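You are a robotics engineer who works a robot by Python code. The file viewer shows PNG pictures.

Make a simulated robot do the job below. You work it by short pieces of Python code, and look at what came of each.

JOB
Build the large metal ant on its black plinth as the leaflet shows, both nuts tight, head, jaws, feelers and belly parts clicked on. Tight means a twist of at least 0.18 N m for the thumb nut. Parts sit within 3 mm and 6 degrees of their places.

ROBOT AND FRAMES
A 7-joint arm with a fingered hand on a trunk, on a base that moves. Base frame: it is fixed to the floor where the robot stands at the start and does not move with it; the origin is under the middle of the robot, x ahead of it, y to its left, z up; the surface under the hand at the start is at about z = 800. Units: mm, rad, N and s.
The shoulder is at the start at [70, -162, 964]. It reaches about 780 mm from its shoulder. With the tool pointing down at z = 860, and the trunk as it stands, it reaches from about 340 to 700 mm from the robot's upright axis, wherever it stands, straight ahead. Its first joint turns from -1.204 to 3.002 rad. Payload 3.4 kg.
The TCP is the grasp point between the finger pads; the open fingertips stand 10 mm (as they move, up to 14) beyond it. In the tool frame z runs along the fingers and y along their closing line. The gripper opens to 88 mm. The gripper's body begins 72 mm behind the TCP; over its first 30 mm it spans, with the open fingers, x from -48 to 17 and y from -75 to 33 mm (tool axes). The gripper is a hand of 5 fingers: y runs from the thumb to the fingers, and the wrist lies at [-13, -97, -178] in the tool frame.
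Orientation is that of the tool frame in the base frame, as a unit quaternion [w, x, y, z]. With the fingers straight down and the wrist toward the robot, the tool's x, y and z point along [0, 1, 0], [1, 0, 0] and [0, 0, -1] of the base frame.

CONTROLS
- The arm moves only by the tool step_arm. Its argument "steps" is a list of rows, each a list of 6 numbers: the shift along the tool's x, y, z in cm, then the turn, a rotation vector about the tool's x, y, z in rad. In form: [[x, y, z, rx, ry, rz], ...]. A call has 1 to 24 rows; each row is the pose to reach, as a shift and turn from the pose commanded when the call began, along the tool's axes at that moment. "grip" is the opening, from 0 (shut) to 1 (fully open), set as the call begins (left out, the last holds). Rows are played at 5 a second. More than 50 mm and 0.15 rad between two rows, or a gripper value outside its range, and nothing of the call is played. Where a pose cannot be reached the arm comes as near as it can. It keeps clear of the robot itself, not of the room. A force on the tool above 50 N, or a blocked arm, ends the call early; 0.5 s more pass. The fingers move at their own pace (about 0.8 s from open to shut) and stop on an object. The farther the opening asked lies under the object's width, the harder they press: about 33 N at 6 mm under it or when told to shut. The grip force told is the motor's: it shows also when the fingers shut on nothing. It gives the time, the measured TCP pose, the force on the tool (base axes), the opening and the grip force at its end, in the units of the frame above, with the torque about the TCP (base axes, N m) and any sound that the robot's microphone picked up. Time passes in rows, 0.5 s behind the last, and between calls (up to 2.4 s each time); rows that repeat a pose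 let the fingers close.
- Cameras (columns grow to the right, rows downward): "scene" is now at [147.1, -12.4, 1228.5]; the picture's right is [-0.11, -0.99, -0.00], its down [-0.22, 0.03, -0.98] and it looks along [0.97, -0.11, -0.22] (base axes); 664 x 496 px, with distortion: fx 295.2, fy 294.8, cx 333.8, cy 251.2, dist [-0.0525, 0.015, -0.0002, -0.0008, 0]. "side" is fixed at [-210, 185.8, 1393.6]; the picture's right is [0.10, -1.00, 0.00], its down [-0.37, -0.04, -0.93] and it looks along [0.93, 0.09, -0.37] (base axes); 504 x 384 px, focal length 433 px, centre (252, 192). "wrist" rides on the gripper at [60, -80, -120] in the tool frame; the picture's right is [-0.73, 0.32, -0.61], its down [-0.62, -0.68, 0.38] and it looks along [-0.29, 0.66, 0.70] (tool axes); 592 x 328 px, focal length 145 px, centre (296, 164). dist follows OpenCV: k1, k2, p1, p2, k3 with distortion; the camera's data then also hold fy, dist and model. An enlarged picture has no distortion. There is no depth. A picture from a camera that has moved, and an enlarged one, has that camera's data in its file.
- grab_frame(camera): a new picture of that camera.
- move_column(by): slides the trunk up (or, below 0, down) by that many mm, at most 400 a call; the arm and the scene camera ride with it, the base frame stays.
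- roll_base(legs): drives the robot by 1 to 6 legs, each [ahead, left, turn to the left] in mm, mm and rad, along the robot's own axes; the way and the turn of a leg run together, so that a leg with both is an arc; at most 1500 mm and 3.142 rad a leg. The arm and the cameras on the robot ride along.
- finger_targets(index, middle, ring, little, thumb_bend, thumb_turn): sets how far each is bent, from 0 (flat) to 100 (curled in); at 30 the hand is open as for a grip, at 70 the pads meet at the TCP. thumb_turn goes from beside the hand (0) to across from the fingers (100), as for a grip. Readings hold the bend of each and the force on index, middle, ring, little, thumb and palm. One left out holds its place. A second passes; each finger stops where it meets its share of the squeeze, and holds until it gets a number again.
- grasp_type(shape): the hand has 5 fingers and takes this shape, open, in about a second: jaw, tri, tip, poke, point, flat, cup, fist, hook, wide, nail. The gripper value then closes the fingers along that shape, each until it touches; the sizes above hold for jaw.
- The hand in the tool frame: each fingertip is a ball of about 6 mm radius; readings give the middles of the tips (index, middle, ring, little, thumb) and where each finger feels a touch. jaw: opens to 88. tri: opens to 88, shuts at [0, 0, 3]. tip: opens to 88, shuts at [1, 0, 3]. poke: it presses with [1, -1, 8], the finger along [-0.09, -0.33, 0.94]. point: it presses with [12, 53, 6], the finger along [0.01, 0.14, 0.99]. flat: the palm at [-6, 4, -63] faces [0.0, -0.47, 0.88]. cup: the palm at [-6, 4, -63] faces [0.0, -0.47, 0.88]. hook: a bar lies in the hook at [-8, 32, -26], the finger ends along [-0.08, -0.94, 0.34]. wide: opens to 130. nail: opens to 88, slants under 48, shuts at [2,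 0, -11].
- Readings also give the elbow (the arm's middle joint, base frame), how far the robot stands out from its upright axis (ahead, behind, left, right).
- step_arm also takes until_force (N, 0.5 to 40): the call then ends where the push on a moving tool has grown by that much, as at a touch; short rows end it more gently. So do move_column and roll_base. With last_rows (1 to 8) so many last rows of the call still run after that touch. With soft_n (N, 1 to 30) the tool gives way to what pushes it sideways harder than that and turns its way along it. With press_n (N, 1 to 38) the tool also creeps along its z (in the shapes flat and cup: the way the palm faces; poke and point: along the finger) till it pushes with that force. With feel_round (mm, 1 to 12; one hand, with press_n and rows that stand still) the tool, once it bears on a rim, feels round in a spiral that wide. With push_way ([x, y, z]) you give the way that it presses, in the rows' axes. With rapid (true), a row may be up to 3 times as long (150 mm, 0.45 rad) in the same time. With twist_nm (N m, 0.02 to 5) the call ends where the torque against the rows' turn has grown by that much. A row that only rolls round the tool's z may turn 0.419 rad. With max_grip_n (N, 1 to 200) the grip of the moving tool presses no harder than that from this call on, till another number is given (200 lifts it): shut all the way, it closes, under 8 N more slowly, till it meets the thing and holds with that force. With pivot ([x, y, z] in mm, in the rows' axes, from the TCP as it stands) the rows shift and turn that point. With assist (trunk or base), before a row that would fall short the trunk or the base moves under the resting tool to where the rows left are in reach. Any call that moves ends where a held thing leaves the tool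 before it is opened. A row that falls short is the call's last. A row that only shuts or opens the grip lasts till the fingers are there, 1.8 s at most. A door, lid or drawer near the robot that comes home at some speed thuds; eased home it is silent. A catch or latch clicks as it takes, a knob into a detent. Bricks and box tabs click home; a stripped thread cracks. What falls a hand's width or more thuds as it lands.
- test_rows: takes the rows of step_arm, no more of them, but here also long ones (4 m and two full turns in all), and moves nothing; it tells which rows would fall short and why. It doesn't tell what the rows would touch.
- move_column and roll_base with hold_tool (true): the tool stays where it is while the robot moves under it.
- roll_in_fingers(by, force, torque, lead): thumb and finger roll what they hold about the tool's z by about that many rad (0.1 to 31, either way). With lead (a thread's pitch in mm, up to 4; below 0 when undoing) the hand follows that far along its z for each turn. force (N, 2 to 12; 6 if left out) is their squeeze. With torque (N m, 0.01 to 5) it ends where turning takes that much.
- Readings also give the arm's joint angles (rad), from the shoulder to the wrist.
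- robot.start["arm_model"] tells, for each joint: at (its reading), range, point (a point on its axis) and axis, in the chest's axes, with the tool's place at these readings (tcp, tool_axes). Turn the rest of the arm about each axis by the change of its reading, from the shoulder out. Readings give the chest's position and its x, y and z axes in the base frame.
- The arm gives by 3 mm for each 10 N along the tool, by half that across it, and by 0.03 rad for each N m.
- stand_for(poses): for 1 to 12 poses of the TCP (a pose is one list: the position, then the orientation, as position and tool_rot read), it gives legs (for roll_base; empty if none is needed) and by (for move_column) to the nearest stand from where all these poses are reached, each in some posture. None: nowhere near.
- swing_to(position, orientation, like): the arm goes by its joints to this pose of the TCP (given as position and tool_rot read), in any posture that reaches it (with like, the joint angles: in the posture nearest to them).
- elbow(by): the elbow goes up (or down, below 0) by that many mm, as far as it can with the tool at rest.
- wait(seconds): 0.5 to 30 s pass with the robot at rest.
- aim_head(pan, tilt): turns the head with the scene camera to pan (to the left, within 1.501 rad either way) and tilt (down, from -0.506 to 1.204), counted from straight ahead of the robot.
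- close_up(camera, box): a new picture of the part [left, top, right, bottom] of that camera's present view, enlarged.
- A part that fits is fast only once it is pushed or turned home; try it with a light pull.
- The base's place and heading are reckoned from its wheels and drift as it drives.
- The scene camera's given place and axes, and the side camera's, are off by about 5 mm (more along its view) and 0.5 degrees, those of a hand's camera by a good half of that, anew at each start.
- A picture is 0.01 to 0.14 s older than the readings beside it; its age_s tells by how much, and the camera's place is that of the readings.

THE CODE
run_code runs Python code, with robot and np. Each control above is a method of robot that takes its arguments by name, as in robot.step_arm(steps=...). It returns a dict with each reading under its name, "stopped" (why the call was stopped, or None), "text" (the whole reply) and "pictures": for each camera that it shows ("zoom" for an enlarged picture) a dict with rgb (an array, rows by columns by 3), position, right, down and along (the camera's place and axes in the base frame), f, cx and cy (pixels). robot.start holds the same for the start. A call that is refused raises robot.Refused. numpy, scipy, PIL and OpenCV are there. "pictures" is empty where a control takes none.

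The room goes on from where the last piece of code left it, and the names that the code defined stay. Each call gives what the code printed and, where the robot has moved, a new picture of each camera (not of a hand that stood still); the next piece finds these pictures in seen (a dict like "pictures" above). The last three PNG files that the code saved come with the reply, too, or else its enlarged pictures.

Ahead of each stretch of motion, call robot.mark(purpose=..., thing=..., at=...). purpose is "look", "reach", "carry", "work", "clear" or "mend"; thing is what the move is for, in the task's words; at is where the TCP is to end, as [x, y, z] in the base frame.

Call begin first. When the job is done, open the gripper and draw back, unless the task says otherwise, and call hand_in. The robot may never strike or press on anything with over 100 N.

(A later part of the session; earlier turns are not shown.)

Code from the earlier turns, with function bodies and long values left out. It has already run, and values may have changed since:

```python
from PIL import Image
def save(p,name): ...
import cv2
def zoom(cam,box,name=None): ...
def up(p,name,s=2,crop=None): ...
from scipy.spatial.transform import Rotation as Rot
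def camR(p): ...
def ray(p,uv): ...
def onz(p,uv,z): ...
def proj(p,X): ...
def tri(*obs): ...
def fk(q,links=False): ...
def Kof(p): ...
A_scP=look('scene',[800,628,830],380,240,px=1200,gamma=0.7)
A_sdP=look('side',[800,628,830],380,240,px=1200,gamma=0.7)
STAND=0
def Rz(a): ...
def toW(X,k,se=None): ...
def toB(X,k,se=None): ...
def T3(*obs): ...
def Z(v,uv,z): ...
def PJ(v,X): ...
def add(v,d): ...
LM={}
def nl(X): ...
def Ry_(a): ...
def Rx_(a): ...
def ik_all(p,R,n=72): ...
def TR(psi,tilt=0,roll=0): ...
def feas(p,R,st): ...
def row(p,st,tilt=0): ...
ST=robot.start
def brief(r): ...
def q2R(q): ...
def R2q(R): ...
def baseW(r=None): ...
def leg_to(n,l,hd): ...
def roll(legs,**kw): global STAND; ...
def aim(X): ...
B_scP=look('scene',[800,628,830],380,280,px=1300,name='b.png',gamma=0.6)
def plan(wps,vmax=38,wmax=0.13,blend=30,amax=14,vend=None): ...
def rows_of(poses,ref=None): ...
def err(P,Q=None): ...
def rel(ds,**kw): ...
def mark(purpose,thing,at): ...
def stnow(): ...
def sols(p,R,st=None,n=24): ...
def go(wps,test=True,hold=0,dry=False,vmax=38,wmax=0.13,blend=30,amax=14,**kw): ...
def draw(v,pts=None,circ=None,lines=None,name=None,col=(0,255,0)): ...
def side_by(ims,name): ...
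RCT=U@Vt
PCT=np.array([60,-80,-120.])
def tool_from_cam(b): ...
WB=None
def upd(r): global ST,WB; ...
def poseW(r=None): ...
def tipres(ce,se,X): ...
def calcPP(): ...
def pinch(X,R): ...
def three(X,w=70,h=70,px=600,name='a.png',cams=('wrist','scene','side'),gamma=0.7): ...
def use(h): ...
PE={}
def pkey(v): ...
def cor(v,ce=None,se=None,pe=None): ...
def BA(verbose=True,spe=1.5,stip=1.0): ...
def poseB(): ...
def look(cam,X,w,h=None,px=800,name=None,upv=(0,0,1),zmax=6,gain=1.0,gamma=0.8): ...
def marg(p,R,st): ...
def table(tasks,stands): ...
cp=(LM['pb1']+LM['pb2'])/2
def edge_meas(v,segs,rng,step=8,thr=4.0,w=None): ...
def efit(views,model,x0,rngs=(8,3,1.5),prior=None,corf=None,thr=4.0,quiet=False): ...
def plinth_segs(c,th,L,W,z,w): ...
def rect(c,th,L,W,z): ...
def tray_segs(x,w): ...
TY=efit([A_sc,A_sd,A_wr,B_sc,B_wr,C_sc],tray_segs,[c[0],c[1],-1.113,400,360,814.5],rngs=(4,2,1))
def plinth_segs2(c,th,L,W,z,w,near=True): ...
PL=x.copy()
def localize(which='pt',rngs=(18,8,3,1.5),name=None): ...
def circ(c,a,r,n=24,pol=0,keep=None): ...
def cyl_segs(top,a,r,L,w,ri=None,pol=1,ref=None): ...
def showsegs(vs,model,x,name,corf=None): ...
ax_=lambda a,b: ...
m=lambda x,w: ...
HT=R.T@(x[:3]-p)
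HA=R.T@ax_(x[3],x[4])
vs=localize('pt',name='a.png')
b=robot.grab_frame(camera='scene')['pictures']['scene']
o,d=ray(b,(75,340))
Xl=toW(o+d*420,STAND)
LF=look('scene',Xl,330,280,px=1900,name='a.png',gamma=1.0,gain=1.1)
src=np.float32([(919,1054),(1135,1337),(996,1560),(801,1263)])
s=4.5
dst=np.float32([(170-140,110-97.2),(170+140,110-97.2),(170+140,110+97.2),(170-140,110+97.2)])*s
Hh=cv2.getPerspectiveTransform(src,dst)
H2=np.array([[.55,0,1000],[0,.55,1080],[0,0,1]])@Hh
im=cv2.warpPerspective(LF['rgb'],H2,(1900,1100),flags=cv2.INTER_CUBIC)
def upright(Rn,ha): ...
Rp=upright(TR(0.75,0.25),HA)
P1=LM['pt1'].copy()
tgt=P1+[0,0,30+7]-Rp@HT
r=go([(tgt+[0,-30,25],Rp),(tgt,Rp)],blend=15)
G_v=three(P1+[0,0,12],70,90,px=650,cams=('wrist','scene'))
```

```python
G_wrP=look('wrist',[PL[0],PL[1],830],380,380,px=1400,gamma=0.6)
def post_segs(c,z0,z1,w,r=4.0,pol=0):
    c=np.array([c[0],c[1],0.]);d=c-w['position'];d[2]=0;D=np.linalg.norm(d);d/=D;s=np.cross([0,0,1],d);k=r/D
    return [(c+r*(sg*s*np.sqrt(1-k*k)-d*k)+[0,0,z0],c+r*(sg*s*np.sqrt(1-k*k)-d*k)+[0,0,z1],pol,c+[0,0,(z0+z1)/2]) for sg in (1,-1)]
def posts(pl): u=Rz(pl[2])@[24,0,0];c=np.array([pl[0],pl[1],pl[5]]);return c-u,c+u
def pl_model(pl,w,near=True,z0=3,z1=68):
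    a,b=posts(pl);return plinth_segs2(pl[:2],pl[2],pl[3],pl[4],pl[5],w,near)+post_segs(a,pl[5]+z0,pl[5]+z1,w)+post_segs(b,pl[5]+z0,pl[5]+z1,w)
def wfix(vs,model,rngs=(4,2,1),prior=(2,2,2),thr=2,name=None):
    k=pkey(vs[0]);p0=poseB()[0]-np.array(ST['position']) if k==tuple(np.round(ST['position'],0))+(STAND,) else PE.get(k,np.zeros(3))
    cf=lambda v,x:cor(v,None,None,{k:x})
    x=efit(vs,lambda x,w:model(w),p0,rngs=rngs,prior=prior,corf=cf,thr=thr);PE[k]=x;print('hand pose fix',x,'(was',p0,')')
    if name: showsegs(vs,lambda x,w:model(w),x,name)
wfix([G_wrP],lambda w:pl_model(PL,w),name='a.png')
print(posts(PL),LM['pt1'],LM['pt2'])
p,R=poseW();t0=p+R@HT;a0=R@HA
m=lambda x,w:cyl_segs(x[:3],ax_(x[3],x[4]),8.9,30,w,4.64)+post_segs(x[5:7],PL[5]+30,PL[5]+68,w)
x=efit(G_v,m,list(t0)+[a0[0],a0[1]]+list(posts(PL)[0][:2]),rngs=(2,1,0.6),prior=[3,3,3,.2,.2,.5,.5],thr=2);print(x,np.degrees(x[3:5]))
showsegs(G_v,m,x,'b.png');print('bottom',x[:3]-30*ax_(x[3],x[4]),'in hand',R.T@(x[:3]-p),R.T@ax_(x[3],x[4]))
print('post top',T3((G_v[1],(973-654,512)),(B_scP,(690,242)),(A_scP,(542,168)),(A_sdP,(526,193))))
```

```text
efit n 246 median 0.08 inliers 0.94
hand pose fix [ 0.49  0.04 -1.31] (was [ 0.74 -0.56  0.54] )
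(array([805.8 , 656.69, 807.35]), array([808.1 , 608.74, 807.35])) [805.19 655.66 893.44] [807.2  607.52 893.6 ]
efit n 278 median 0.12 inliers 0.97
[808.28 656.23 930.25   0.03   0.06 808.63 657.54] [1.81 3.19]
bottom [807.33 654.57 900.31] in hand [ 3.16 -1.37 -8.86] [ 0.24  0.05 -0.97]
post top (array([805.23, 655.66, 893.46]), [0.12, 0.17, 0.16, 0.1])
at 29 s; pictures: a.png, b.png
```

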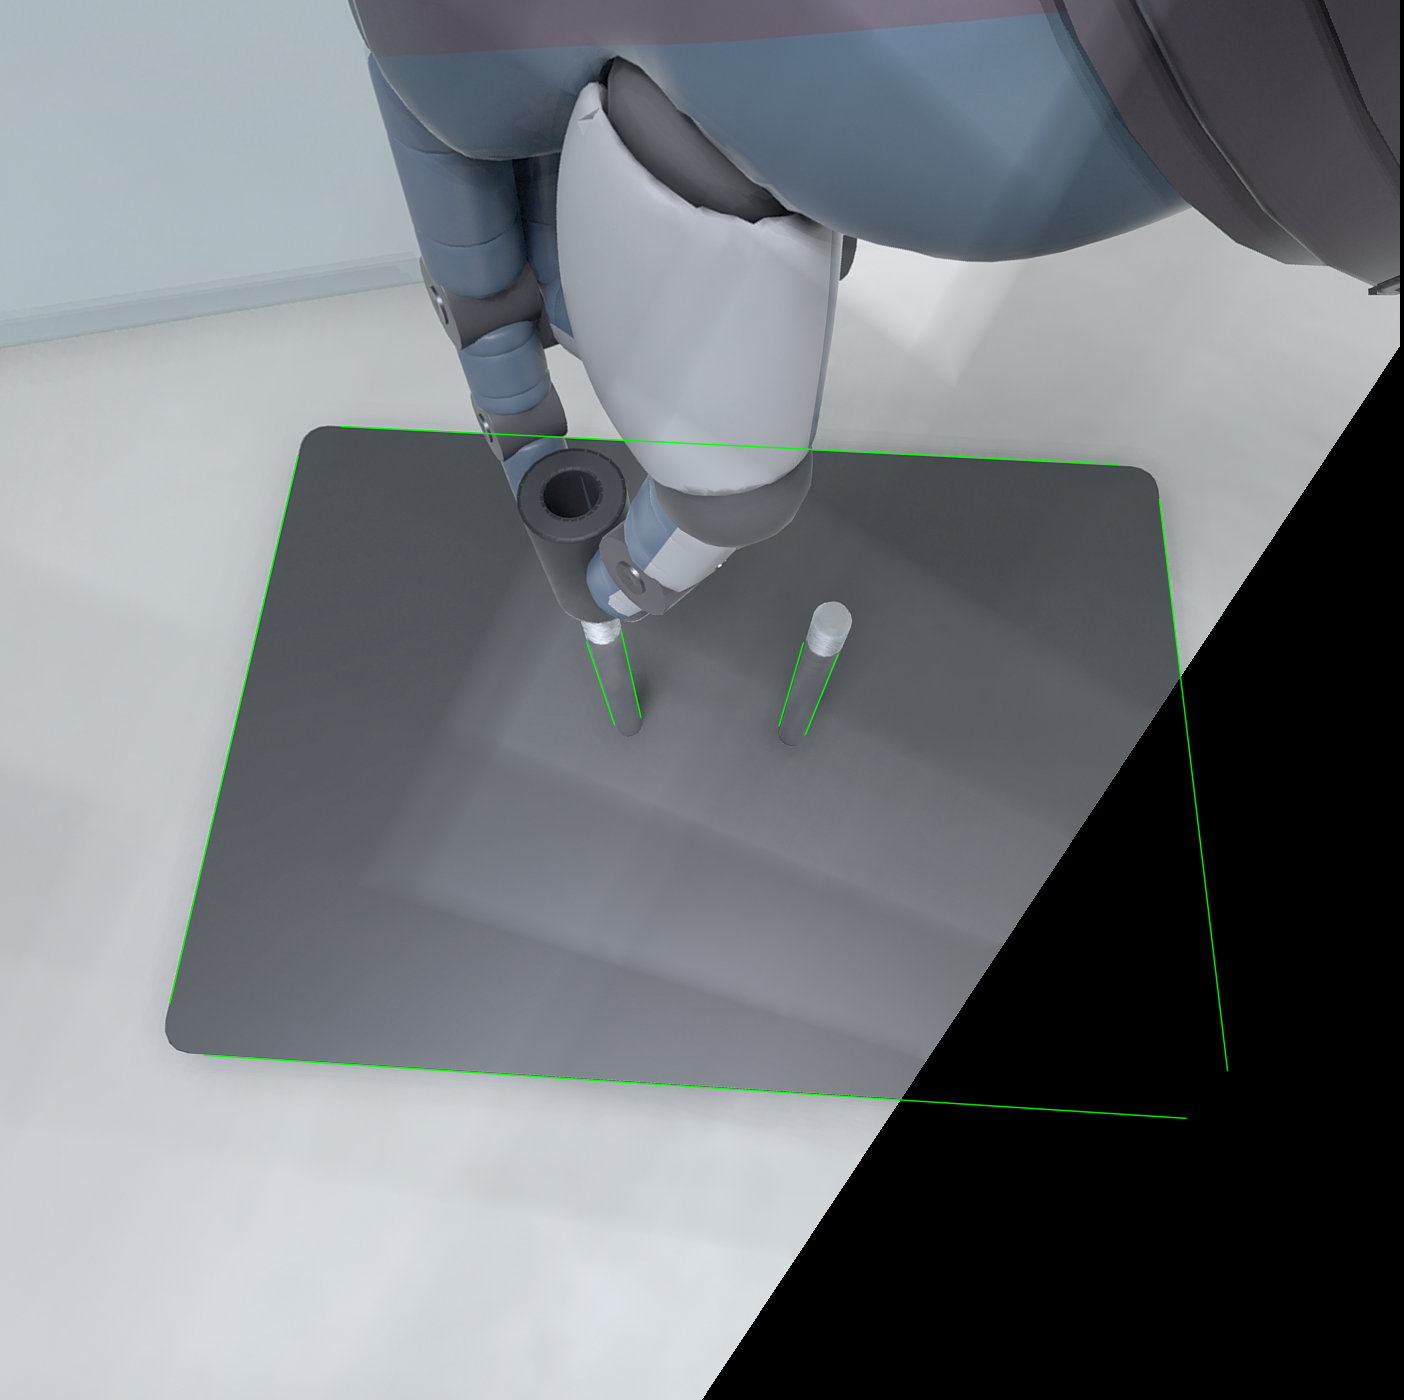

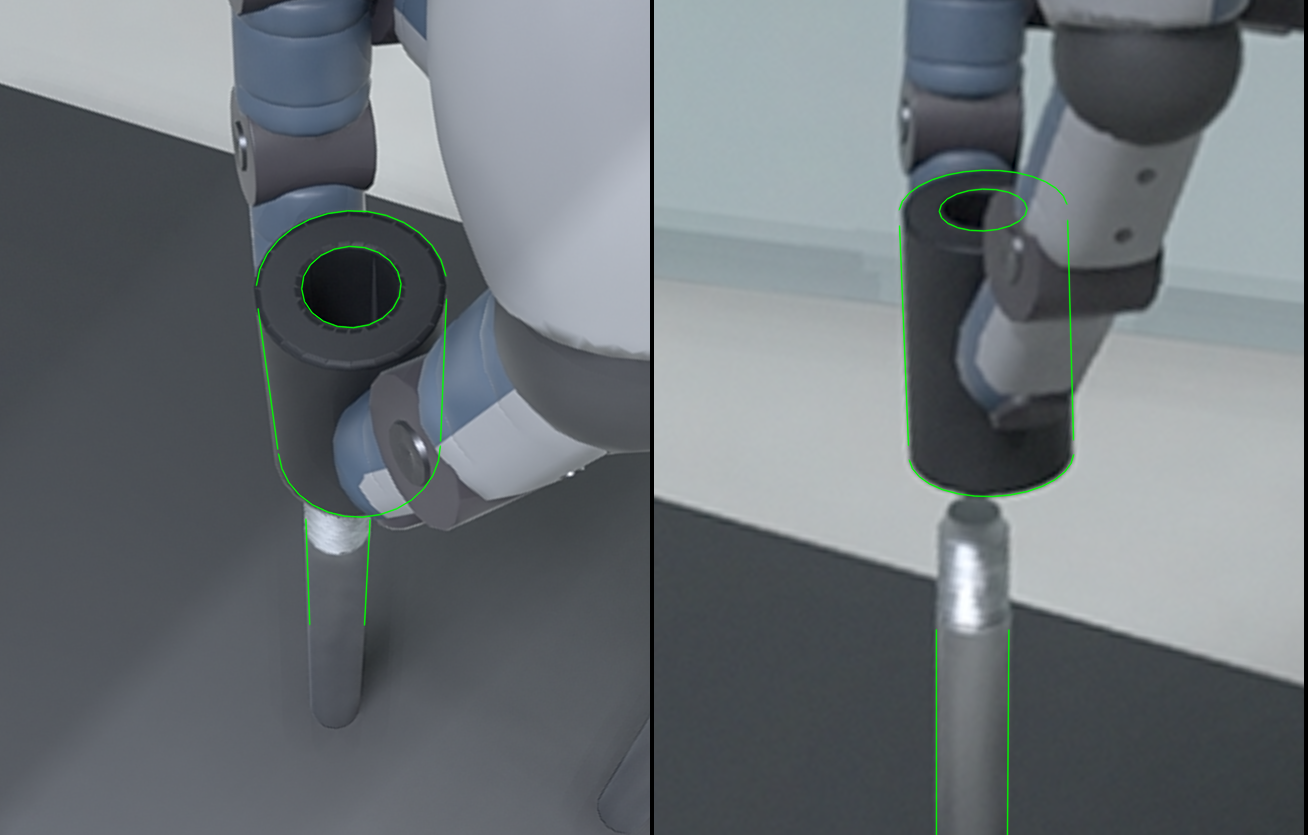

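```python
HT=R.T@(x[:3]-p);HA=R.T@ax_(x[3],x[4])
P1=np.array([805.6,656.3,893.5]);Rp=upright(R,HA)
tg=lambda zb:(np.array([P1[0],P1[1],zb+30])-Rp@HT,Rp)
def run(poses,**kw):
    r=upd(robot.step_arm(steps=rows_of(poses),**kw));brief(r);err(*poses[-1]);return r
r=run([tg(z) for z in (899,897,894,891,887,882,872,860,848,836,828,823)],until_force=3.5)
H_v=three(poseW()[0]+[0,0,10],110,130,px=550,cams=('wrist','scene'))
```

```text
stopped: stopped in row 8: the force on the tool changed by as much as was asked; the commanded pose now lies on the row's line, as far along as the tool got | time_s=31.3 position=[825.0, 642.5, 893.5] force=[3.7, 0.4, -1.3] ft_torque=[0.02, -0.02, 0.02] gripper_width=11.2 finger_force=12.2 finger forces=[12.3, 0.0, 0.1, 0.1, 9.3, 0.1] joint angles=[1.733, 0.984, -1.951, 1.203, 1.559, -0.66, 0.649] elbow=[660.8, 302.1, 1106.5]
   > touch: [[1.3, 7.8, 3.5], -, -, -, [-0.2, -8.5, 1.0]]
   > joints allow a turn about the tool's z of: [1.396, -0.873]
   > stopped in row 8: the force on the tool changed by as much as was asked; the commanded pose now lies on the row's line, as far along as the tool got
   at [806.76 656.11 893.55] off [-0.8  -0.76 49.84] deg [0.05 0.19 0.05]
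at 31 s; pictures: scene, wrist, side, a.png
```

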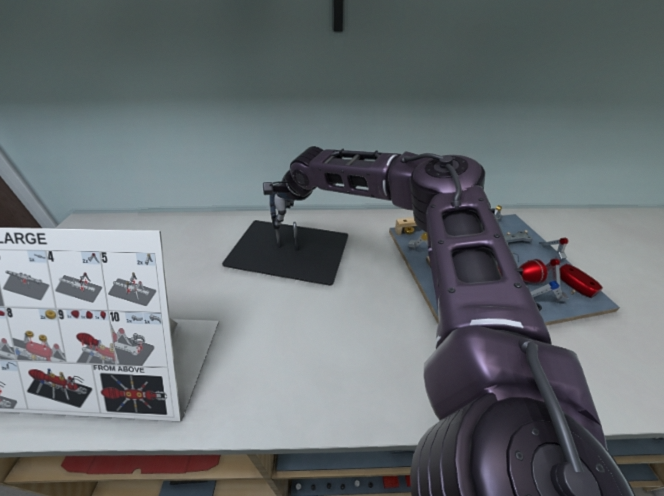

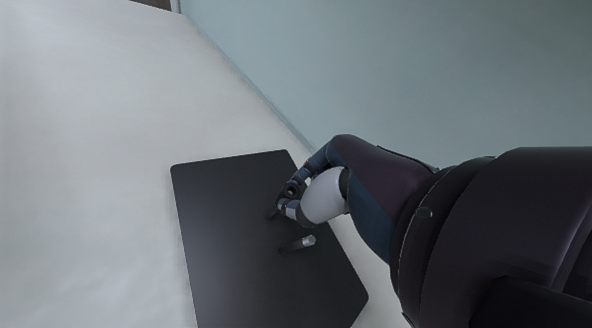

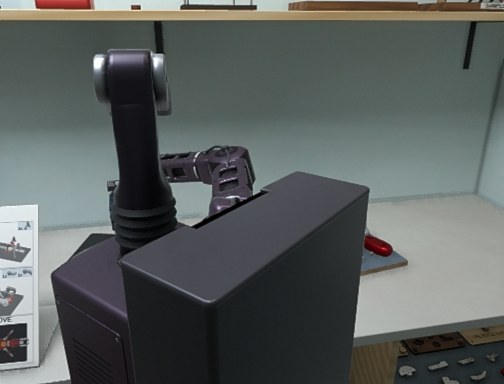

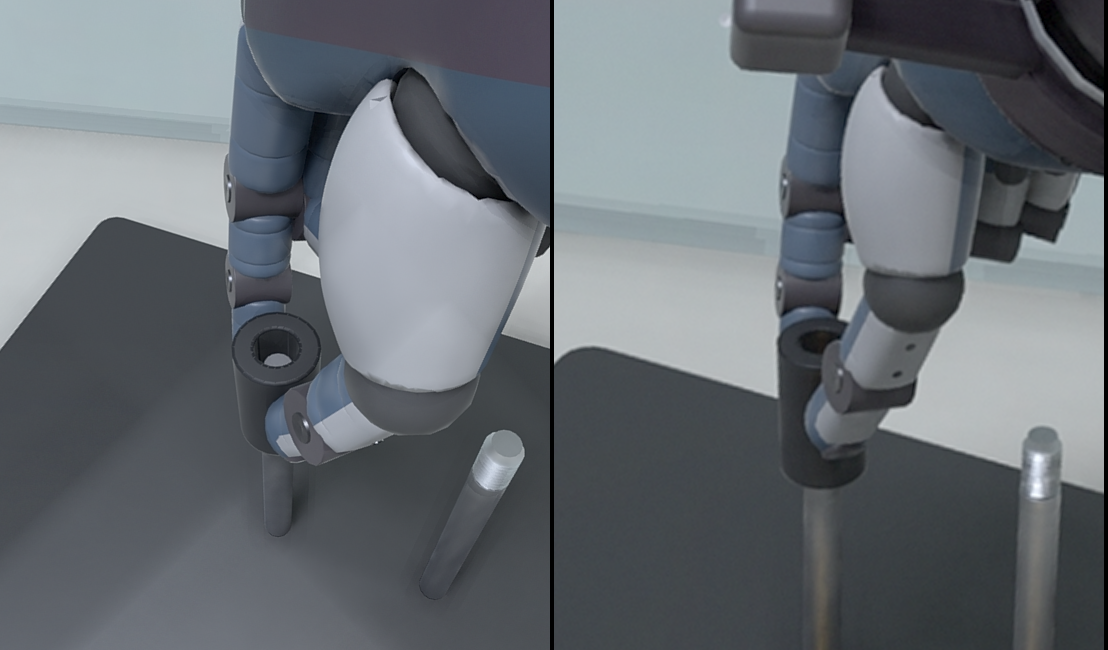

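```python
r=rel([[1.1,0.2,-z] for z in (4,12,22,32,42,48)],until_force=7)
H_v=three(poseW()[0]+[0,0,20],120,130,px=550,cams=('wrist','scene'))
```

```text
stopped: None | time_s=33.7 position=[825.4, 642.5, 844.2] force=[1.0, -1.5, 0.5] ft_torque=[-0.03, -0.03, 0.0] gripper_width=11.7 finger_force=11.6 finger forces=[11.4, 0.0, 0.0, 0.0, 11.3, 0.1] joint angles=[1.611, 0.956, -1.941, 1.147, 1.546, -0.557, 0.646] elbow=[660.0, 309.4, 1083.7]
   > touch: [[1.5, 6.0, 2.9], -, -, -, [0.3, -10.0, 1.6]]
   > joints allow a turn about the tool's z of: [1.396, 0.0]
   at [806.91 656.41 844.62]
at 34 s; pictures: scene, wrist, side, a.png
```

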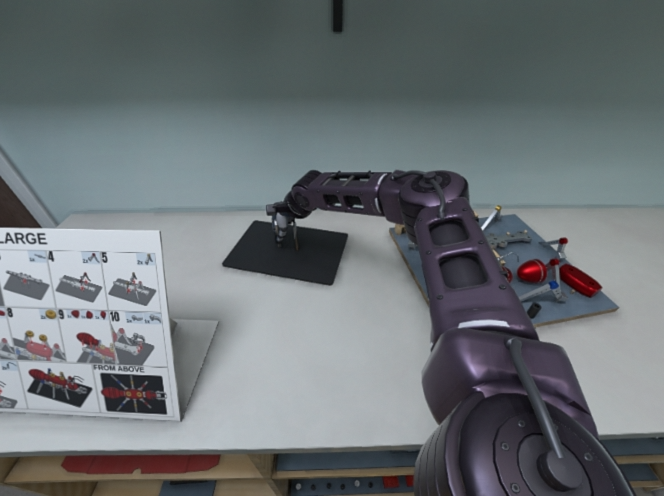

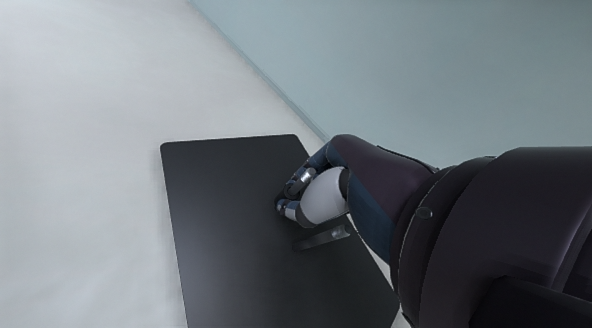

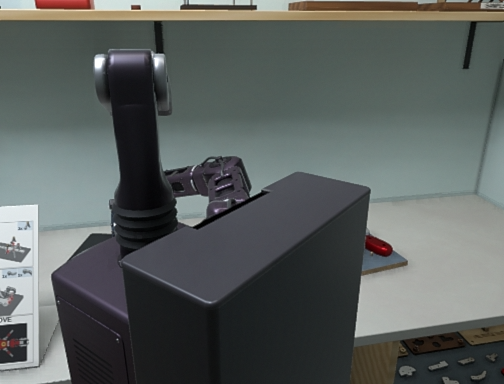

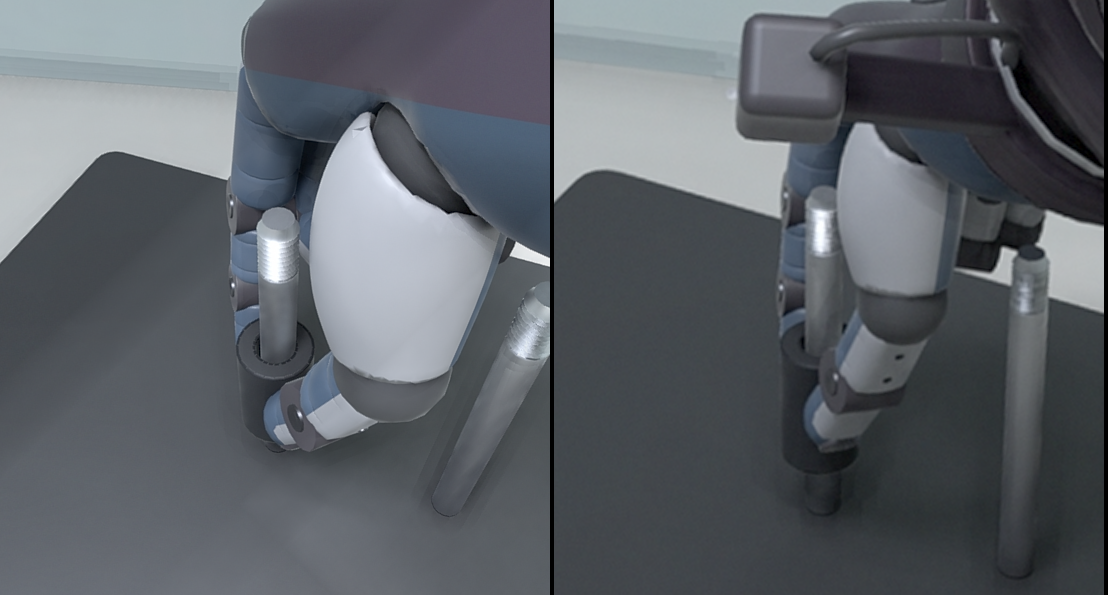

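```python
r=rel([[0,0.0,-5],[0,0,-11]],until_force=5)
mark('clear','far black spacer',poseW()[0]+[0,0,85])
r=rel([[0,0,0],[0,0,0],[0,0,8],[0,0,28],[0,0,55],[0,0,78],[0,0,90]],grip=34/88)
SN=LM['spN'];Rg=TR(-0.9,0.25)
for mid in ([780,330,935],[740,330,945]):
    go([(np.array(mid,float),TR(-0.1,.25)),pinch(SN+[0,0,65],Rg),pinch(SN+[0,0,18],Rg)],dry=True)
print(marg(*pinch(SN-[0,0,10],Rg),stnow()))
v=look('scene',cp+[0,0,30],130,130,px=500,name='a.png',gamma=0.6)
```

```text
stopped: None | time_s=34.5 position=[826.6, 642.7, 833.6] force=[1.0, -1.4, 0.0] ft_torque=[0.0, 0.03, 0.02] gripper_width=11.7 finger_force=11.9 finger forces=[11.1, 0.0, 0.0, 0.1, 11.3, 0.1] joint angles=[1.583, 0.949, -1.937, 1.133, 1.548, -0.536, 0.641] elbow=[658.7, 315.5, 1074.9]
   > touch: [[1.3, 6.4, 2.8], -, -, -, [0.3, -9.7, 2.1]]
   > joints allow a turn about the tool's z of: [1.396, 0.0]
   at [807.8  656.7  834.08]
stopped: None | time_s=37.2 position=[827.3, 643.3, 924.1] force=[-0.6, -0.4, -0.1] ft_torque=[-0.01, -0.01, 0.0] gripper_width=34.2 finger_force=0.1 finger forces=[0.0, 0.0, 0.1, 0.0, 0.0, 0.1] joint angles=[1.747, 0.984, -1.859, 1.178, 1.559, -0.759, 0.607] elbow=[659.4, 305.6, 1108.7]
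   > joints allow a turn about the tool's z of: [1.396, -0.873]
   at [808.75 657.14 924.49]
19 every row is in reach
19 every row is in reach
(np.float64(0.29675447808961186), np.float64(343.7775753778312), array([ 0.59,  2.27, -1.69,  2.07,  0.59, -0.67,  2.7 ]))
at 37 s; pictures: scene, wrist, side, a.png
```

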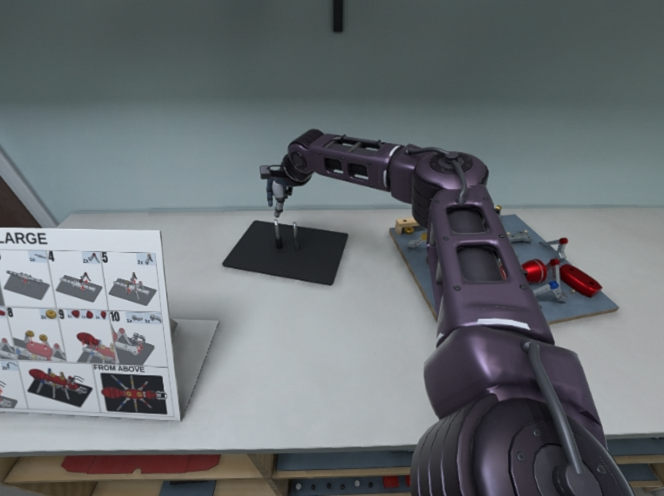

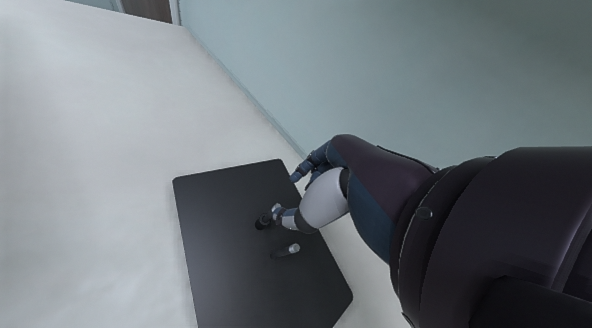

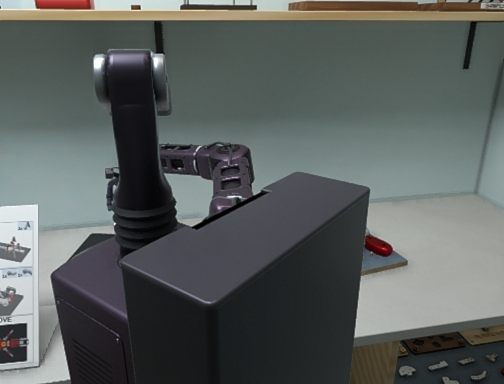

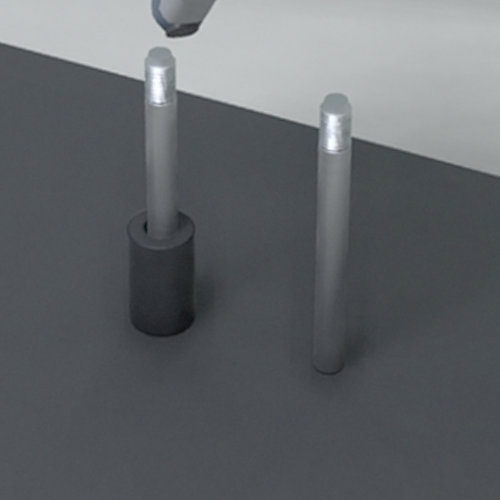

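```python
mark('reach','near black spacer',SN-[0,0,8])
r=go([(np.array([770,330,940.]),TR(-0.1,.25)),pinch(SN+[0,0,68],Rg),pinch(SN+[0,0,18],Rg)],blend=25)
I_wr=look('wrist',SN+[10,10,0],300,260,px=1200,name='a.png')
```

```text
stopped: None | time_s=42.0 position=[744.5, 57.0, 868.0] force=[-0.3, -0.4, 0.5] ft_torque=[0.0, -0.02, -0.01] gripper_width=33.8 finger_force=0.0 finger forces=[0.1, 0.0, 0.1, 0.0, 0.0, 0.0] joint angles=[1.33, 2.423, -1.723, 2.101, 0.822, -1.108, 1.99] elbow=[429.7, -27.5, 1128.5]
   > joints allow a turn about the tool's z of: [2.269, -2.793]
   at [739.54  69.3  868.42] off [ 1.57 -0.06  2.28] deg [ 0.02 -0.32  0.26]
at 42 s; pictures: scene, wrist, side, a.png
```

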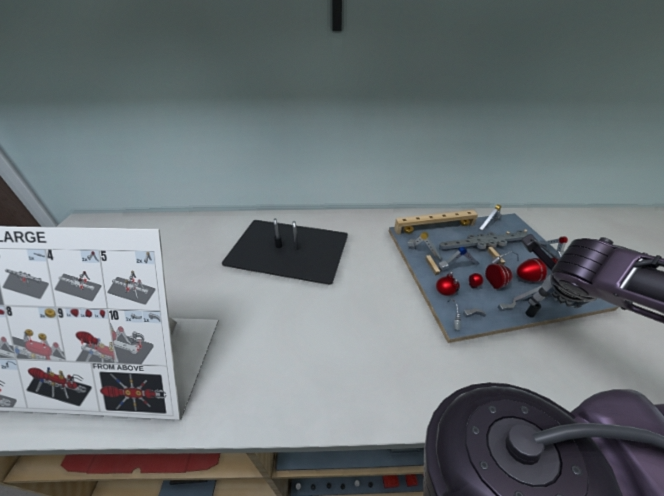

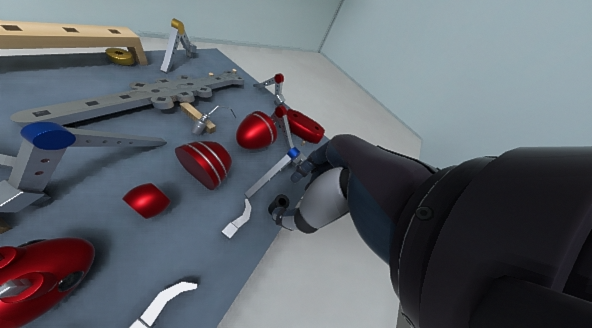

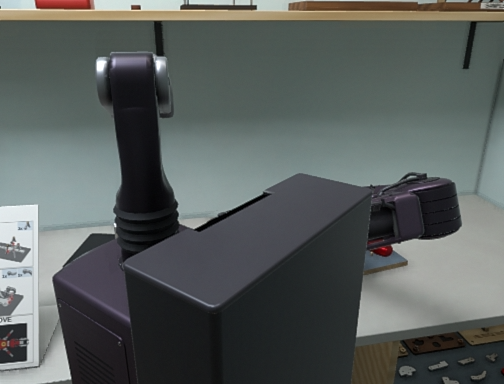

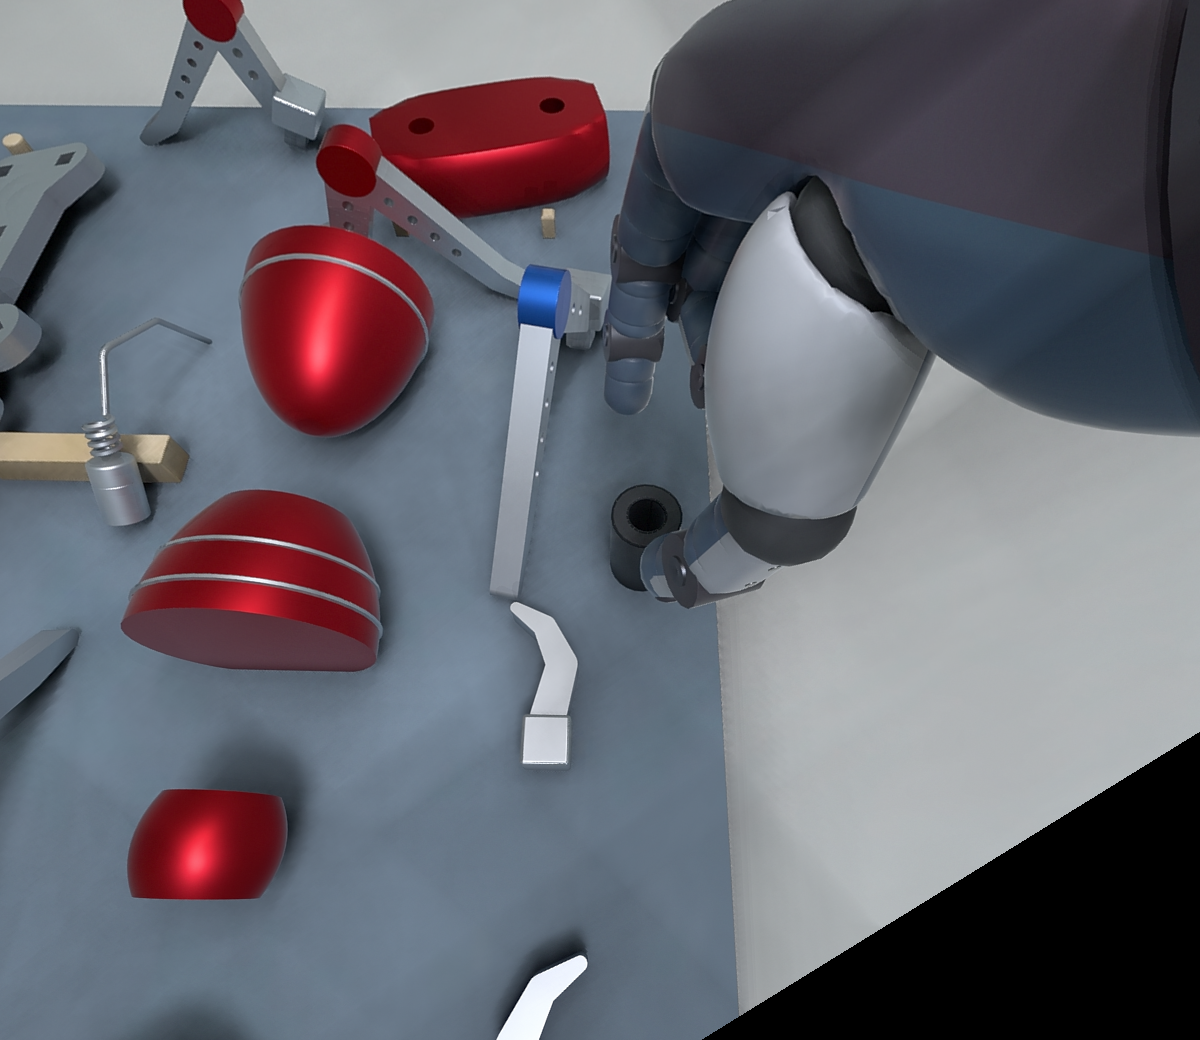

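```python
I_wr2=look('wrist',[930,150,830],420,330,px=1300)
def sq(c,R,a,pol=1,sh=0.12):
    P=[c+R@[x*a/2,y*a/2,0] for x,y in [(1,1),(1,-1),(-1,-1),(-1,1),(1,1)]]
    return [(P[i]*(1-sh)+P[i+1]*sh,P[i]*sh+P[i+1]*(1-sh),pol,c) for i in range(4)]
def tray_model(w): 
    out=tray_segs(TY,w)
    for i in range(1,7): out+=sq(LM['r%d'%i],Rz(TY[2]),9.2)
    return out
wfix([I_wr,I_wr2],tray_model,name='a.png')
print(PJ(I_wr,[LM[k] for k in ('spN','th1','th2','sq2')]),Z(I_wr,(647,514),845.2),SN)
```

```text
efit n 184 median 0.07 inliers 0.94
hand pose fix [-0.17 -0.5  -0.92] (was [ 0.26 -0.01  0.42] )
[[646.12 516.93]
 [421.67 126.49]
 [551.73 106.7 ]
 [548.47 213.68]] [738.54  69.19 845.2 ] [738.37  70.05 845.23]
at 42 s; pictures: a.png
```

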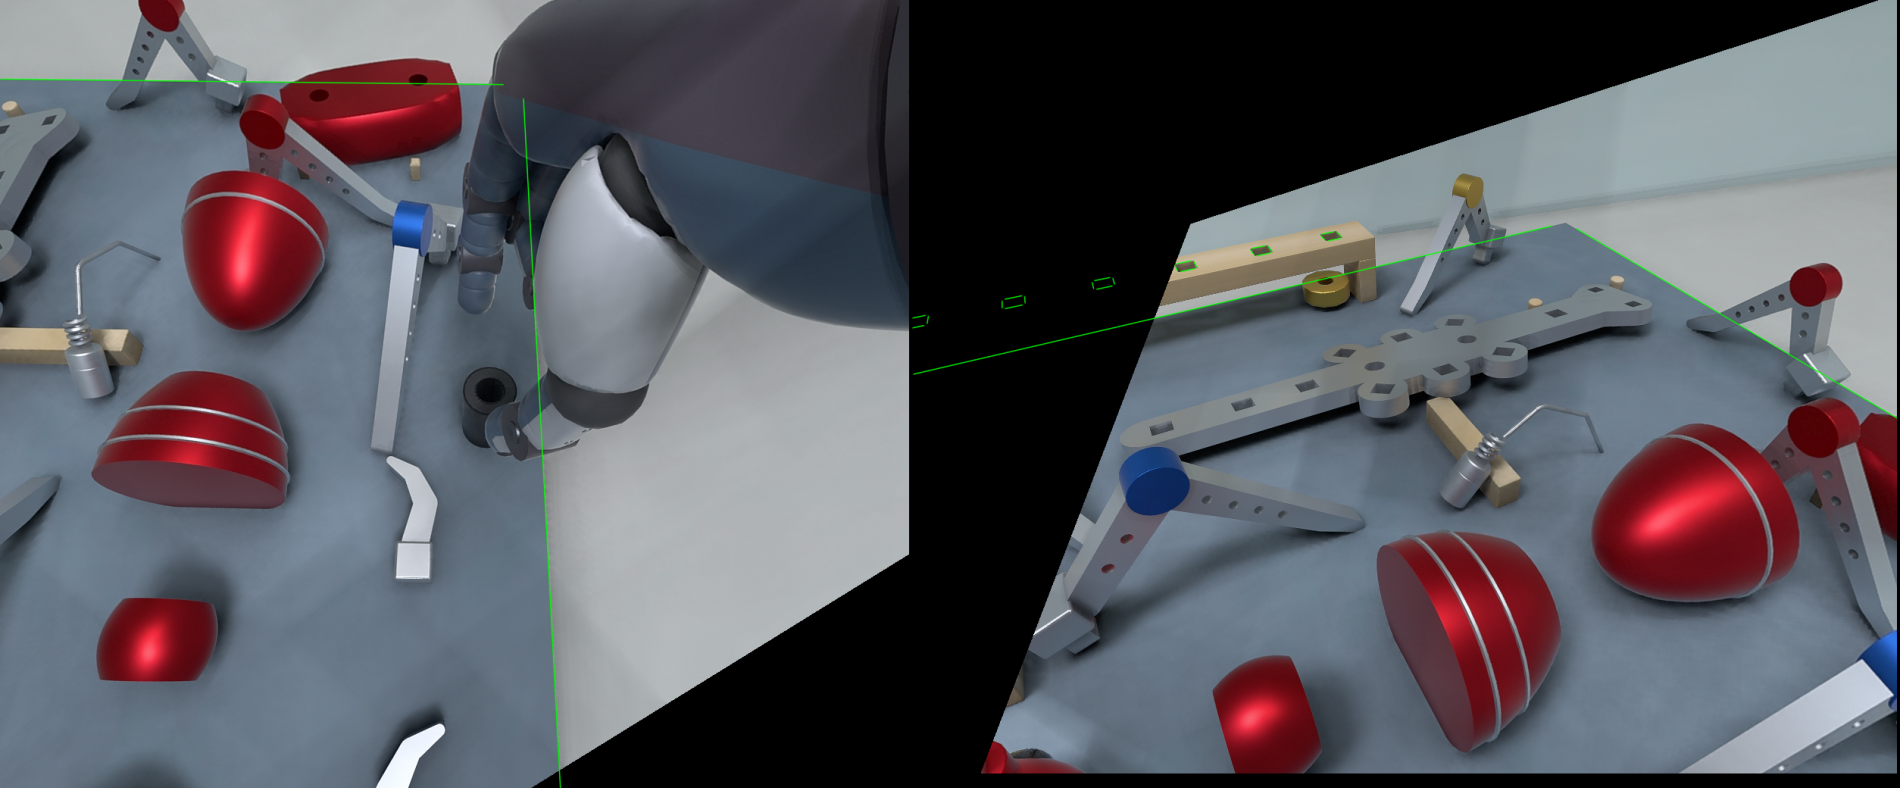

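```python
def poseB():
    R=camR(WB).T@RCT;pr=np.array(ST['position'],float);k=tuple(np.round(pr,0))+(STAND,)
    if k not in PE: PE[k]=0.5*(np.array(WB['position'])-R@PCT-pr)+[-0.5,0.3,-1.6]
    return pr+PE[k],R
PP=np.array([0.6,-2.2,2.6]);SN=np.array([738.5,69.4,845.2])
r=go([pinch(SN+[0,0,-11],Rg)],amax=8,vmax=15)
p,R=poseW();print(R.T@(SN-[0,0,11]-p))
r=rel([[0,0,0]],grip=0,max_grip_n=12);print(r['fingertips'])
v=look('wrist',SN+[0,0,-10],60,60,px=500,name='a.png',gamma=0.7)
```

```text
stopped: None | time_s=43.3 position=[743.3, 54.8, 837.7] force=[-0.1, -0.6, -1.1] ft_torque=[-0.02, -0.02, -0.01] gripper_width=33.8 finger_force=0.0 finger forces=[0.0, 0.0, 0.1, 0.1, 0.0, 0.1] joint angles=[1.372, 2.391, -1.834, 2.068, 0.744, -1.068, 2.035] elbow=[433.9, -26.8, 1117.3]
   > joints allow a turn about the tool's z of: [2.443, -2.967]
   at [738.34  67.07 835.87] off [-0.57  0.15 -0.7 ] deg [0.16 0.04 0.18]
[ 1.12 -1.72  2.01]
stopped: None | time_s=44.8 position=[743.5, 54.8, 837.7] force=[0.0, 0.0, -0.3] ft_torque=[0.0, 0.03, 0.01] gripper_width=9.1 finger_force=4.9 finger forces=[5.6, 0.0, 0.0, 0.0, 5.3, 0.0] joint angles=[1.372, 2.391, -1.834, 2.068, 0.744, -1.068, 2.035] elbow=[433.9, -26.8, 1117.3]
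   > mean force: [0.0, 0.08, 0.13]
   > touch: [[2.0, 7.0, 3.7], -, -, -, [1.1, -10.0, 3.6]]
   > joints allow a turn about the tool's z of: [2.443, -2.967]
   at [738.53  67.12 835.87]
[[-0.5, 10.5, 4.0], [-7.2, -3.0, -44.5], [-19.5, -5.7, -50.5], [-30.9, -6.2, -55.6], [-0.1, -13.7, 3.7]]
at 45 s; pictures: scene, wrist, side, a.png
```

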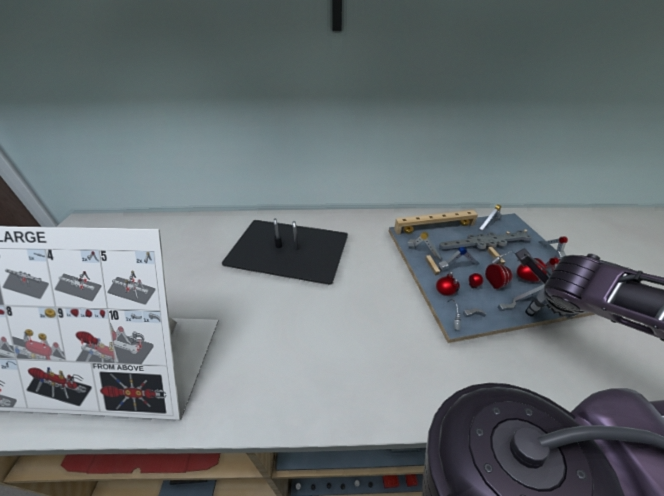

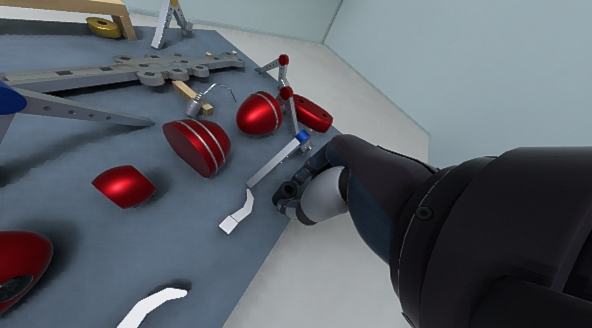

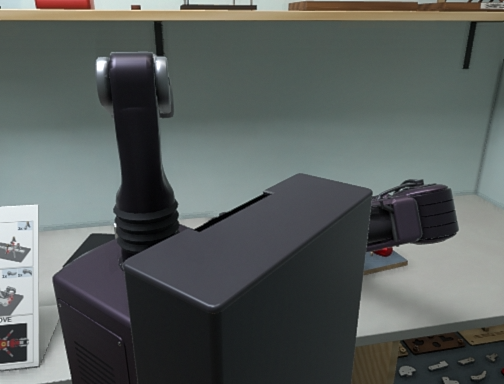

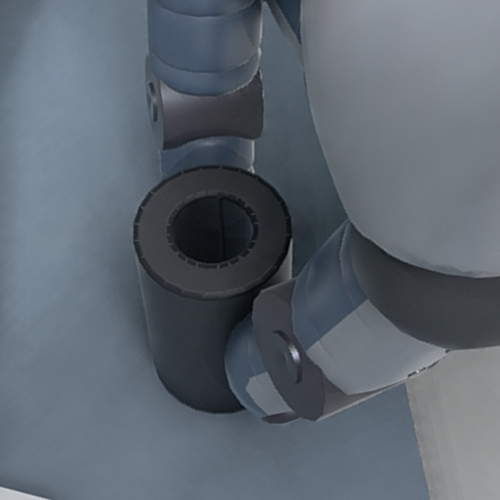

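```python
p,R=poseW();v2=look('scene',SN+[0,0,-10],60,60,px=500,gamma=0.7)
m=lambda x,w:cyl_segs(x[:3],ax_(x[3],x[4]),8.9,30,w,4.64)
t0=Z(v,(213,230),845.2)
x=efit([v,v2],m,list(t0)+[0,0],rngs=(2,1,0.6),prior=[3,3,1,.2,.2],thr=2);print(x,np.degrees(x[3:5]))
showsegs([v,v2],m,x,'a.png');print('top',R.T@(x[:3]-p),'mid',R.T@(x[:3]-12*ax_(x[3],x[4])-p),R.T@ax_(x[3],x[4]))
```

```text
efit n 175 median 0.16 inliers 0.94
[740.99  70.48 845.27  -0.01   0.03] [-0.77  1.95]
top [ 6.23 -1.12 -8.1 ] mid [ 3.12 -0.67  3.48] [ 0.26 -0.04 -0.97]
at 45 s; pictures: a.png
```

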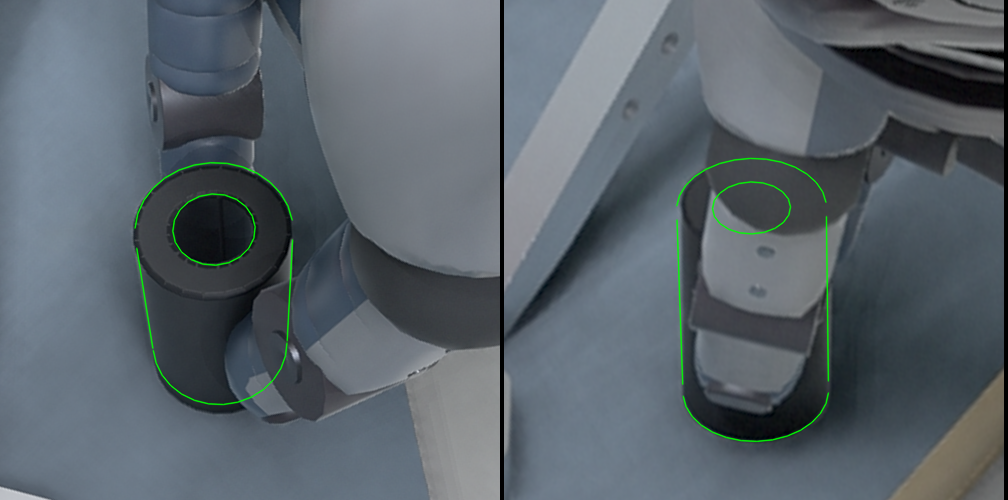

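```python
mark('mend','near black spacer',poseW()[0])
d=R@np.array([3.0,0.6,0]);d[2]=0.3
r=rel([[0,0,0],d,d],grip=25/88)
v=look('wrist',SN+[0,0,-10],60,60,px=500,gamma=0.7);p,R=poseW()
x=efit([v],m,list(x[:2])+[845.2,0,0],rngs=(2,1,0.6),prior=[3,3,.1,.003,.003],thr=2);print('mid',R.T@(x[:3]-[0,0,12]-p),ST['fingertips'])
showsegs([v],m,x,'a.png')
```

```text
stopped: None | time_s=46.1 position=[746.2, 57.1, 837.1] force=[-0.2, -0.5, -1.5] ft_torque=[0.0, 0.0, 0.02] gripper_width=22.9 finger_force=0.1 finger forces=[0.0, 0.1, 0.0, 0.0, 0.0, 0.1] joint angles=[1.37, 2.382, -1.829, 2.061, 0.749, -1.072, 2.033] elbow=[438.3, -23.5, 1115.1]
   > joints allow a turn about the tool's z of: [2.269, -2.793]
   at [740.62  68.87 836.42]
efit n 108 median 0.09 inliers 0.85
mid [-0.02 -1.93  3.37] [[0.0, 18.9, 3.6], [-6.8, -2.7, -41.0], [-20.6, -6.4, -46.8], [-30.9, -6.4, -51.4], [-0.1, -19.2, 2.6]]
at 46 s; pictures: scene, wrist, side, a.png
```

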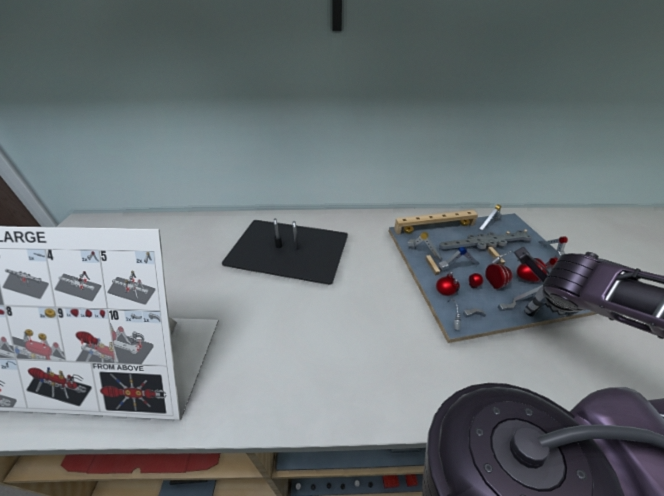

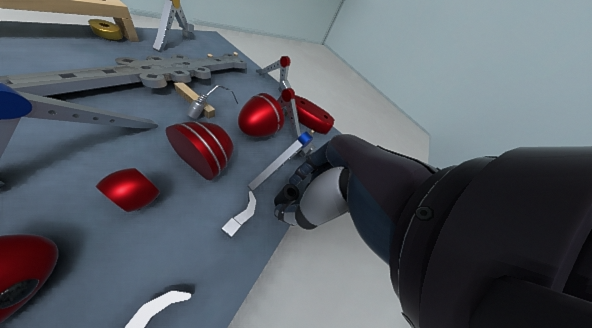

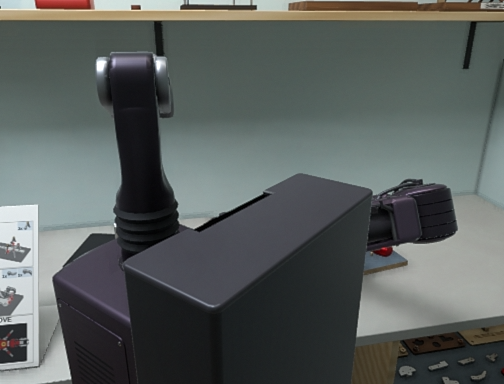

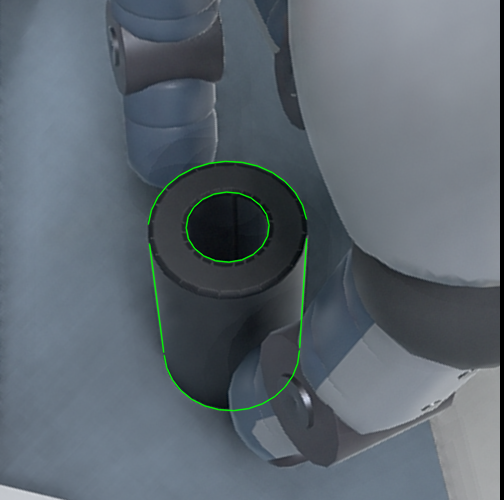

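```python
r=rel([[0,0,0]],grip=0,max_grip_n=10);print(r['fingertips'])
assert r['finger forces'][0]>4
HT=np.array([3.0,-2.0,-8.3]);HA=np.array([np.sin(.25),0,-np.cos(.25)])
P2=np.array([807.8,608.3,893.5]);Rp=TR(0.5,0.25);tgt=P2+[0,0,37]-Rp@HT
mark('carry','near black spacer to the front post',P2-[0,0,58])
p,R=poseW()
r=go([(p+[0,0,95],R),(np.array([760,330,950.]),TR(-0.1,.25)),(tgt+[0,-30,22],Rp),(tgt,Rp)],blend=22);print(r['fingertips'])
def fit_spacer(post):
    global HT,HA
    vs=[look(c,post+[0,0,12],70,90,px=550,gamma=0.7) for c in ('wrist','scene')]
    wfix([look('wrist',[PL[0],PL[1],830],380,380,px=1200,gamma=0.6)],lambda w:pl_model(PL,w,z0=33))
    p,R=poseW();t0=p+R@HT;a0=R@HA
    m=lambda x,w:cyl_segs(x[:3],ax_(x[3],x[4]),8.9,30,w,4.64)
    x=efit(vs,m,list(t0)+[a0[0],a0[1]],rngs=(3,2,1,0.6),prior=[3,3,3,.2,.2],thr=2);print(x,np.degrees(x[3:5]))
    showsegs(vs,lambda x,w:m(x,w)+post_segs(post,840,890,w),x,'a.png');HT=R.T@(x[:3]-p);HA=R.T@ax_(x[3],x[4]);print('bottom',x[:3]-30*ax_(x[3],x[4]),'in hand',HT,HA)
fit_spacer(P2)
```

```text
stopped: None | time_s=47.4 position=[745.9, 57.1, 837.1] force=[0.8, 0.8, 0.1] ft_torque=[0.04, 0.01, 0.03] gripper_width=12.5 finger_force=9.5 finger forces=[10.3, 0.0, 0.1, 0.0, 10.4, 0.0] joint angles=[1.37, 2.382, -1.831, 2.061, 0.749, -1.072, 2.033] elbow=[440.6, -23.6, 1117.5]
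   > mean force: [0.02, 0.01, 0.27]
   > touch: [[0.9, 8.2, 2.3], -, -, -, [-0.9, -9.2, 1.5]]
   > joints allow a turn about the tool's z of: [2.269, -2.793]
   at [740.32  68.86 836.42]
[[1.5, 11.9, 3.8], [-7.0, -2.6, -44.7], [-20.4, -6.0, -51.1], [-30.7, -6.6, -55.3], [-1.5, -13.0, 1.8]]
stopped: None | time_s=52.6 position=[832.0, 593.9, 919.6] force=[0.3, 0.0, 0.8] ft_torque=[-0.02, 0.0, 0.02] gripper_width=10.4 finger_force=10.5 finger forces=[9.1, 0.0, 0.0, 0.1, 9.3, 0.1] joint angles=[1.262, 1.086, -1.059, 1.374, 1.07, -1.159, 0.888] elbow=[659.3, 268.6, 1044.1]
   > touch: [[1.7, 7.9, 3.9], -, -, -, [0.8, -8.3, 1.6]]
   > joints allow a turn about the tool's z of: [1.222, -1.222]
   at [814.48 607.99 918.94] off [ 4.52 -0.52 -2.77] deg [-0.15 -0.02 -0.51]
[[1.3, 11.2, 4.4], [-7.6, -2.8, -50.1], [-21.3, -4.0, -55.5], [-31.0, -4.8, -59.1], [1.4, -12.8, 2.4]]
efit n 250 median 0.06 inliers 0.99
hand pose fix [ 1.11  0.48 -0.76] (was [ 0.49 -0.15 -0.66] )
efit n 196 median 0.09 inliers 0.89
[814.96 610.42 927.62   0.01   0.  ] [0.72 0.17]
bottom [814.58 610.33 897.62] in hand [ 3.73  0.72 -8.11] [ 0.24  0.01 -0.97]
at 53 s; pictures: scene, wrist, side, a.png
```

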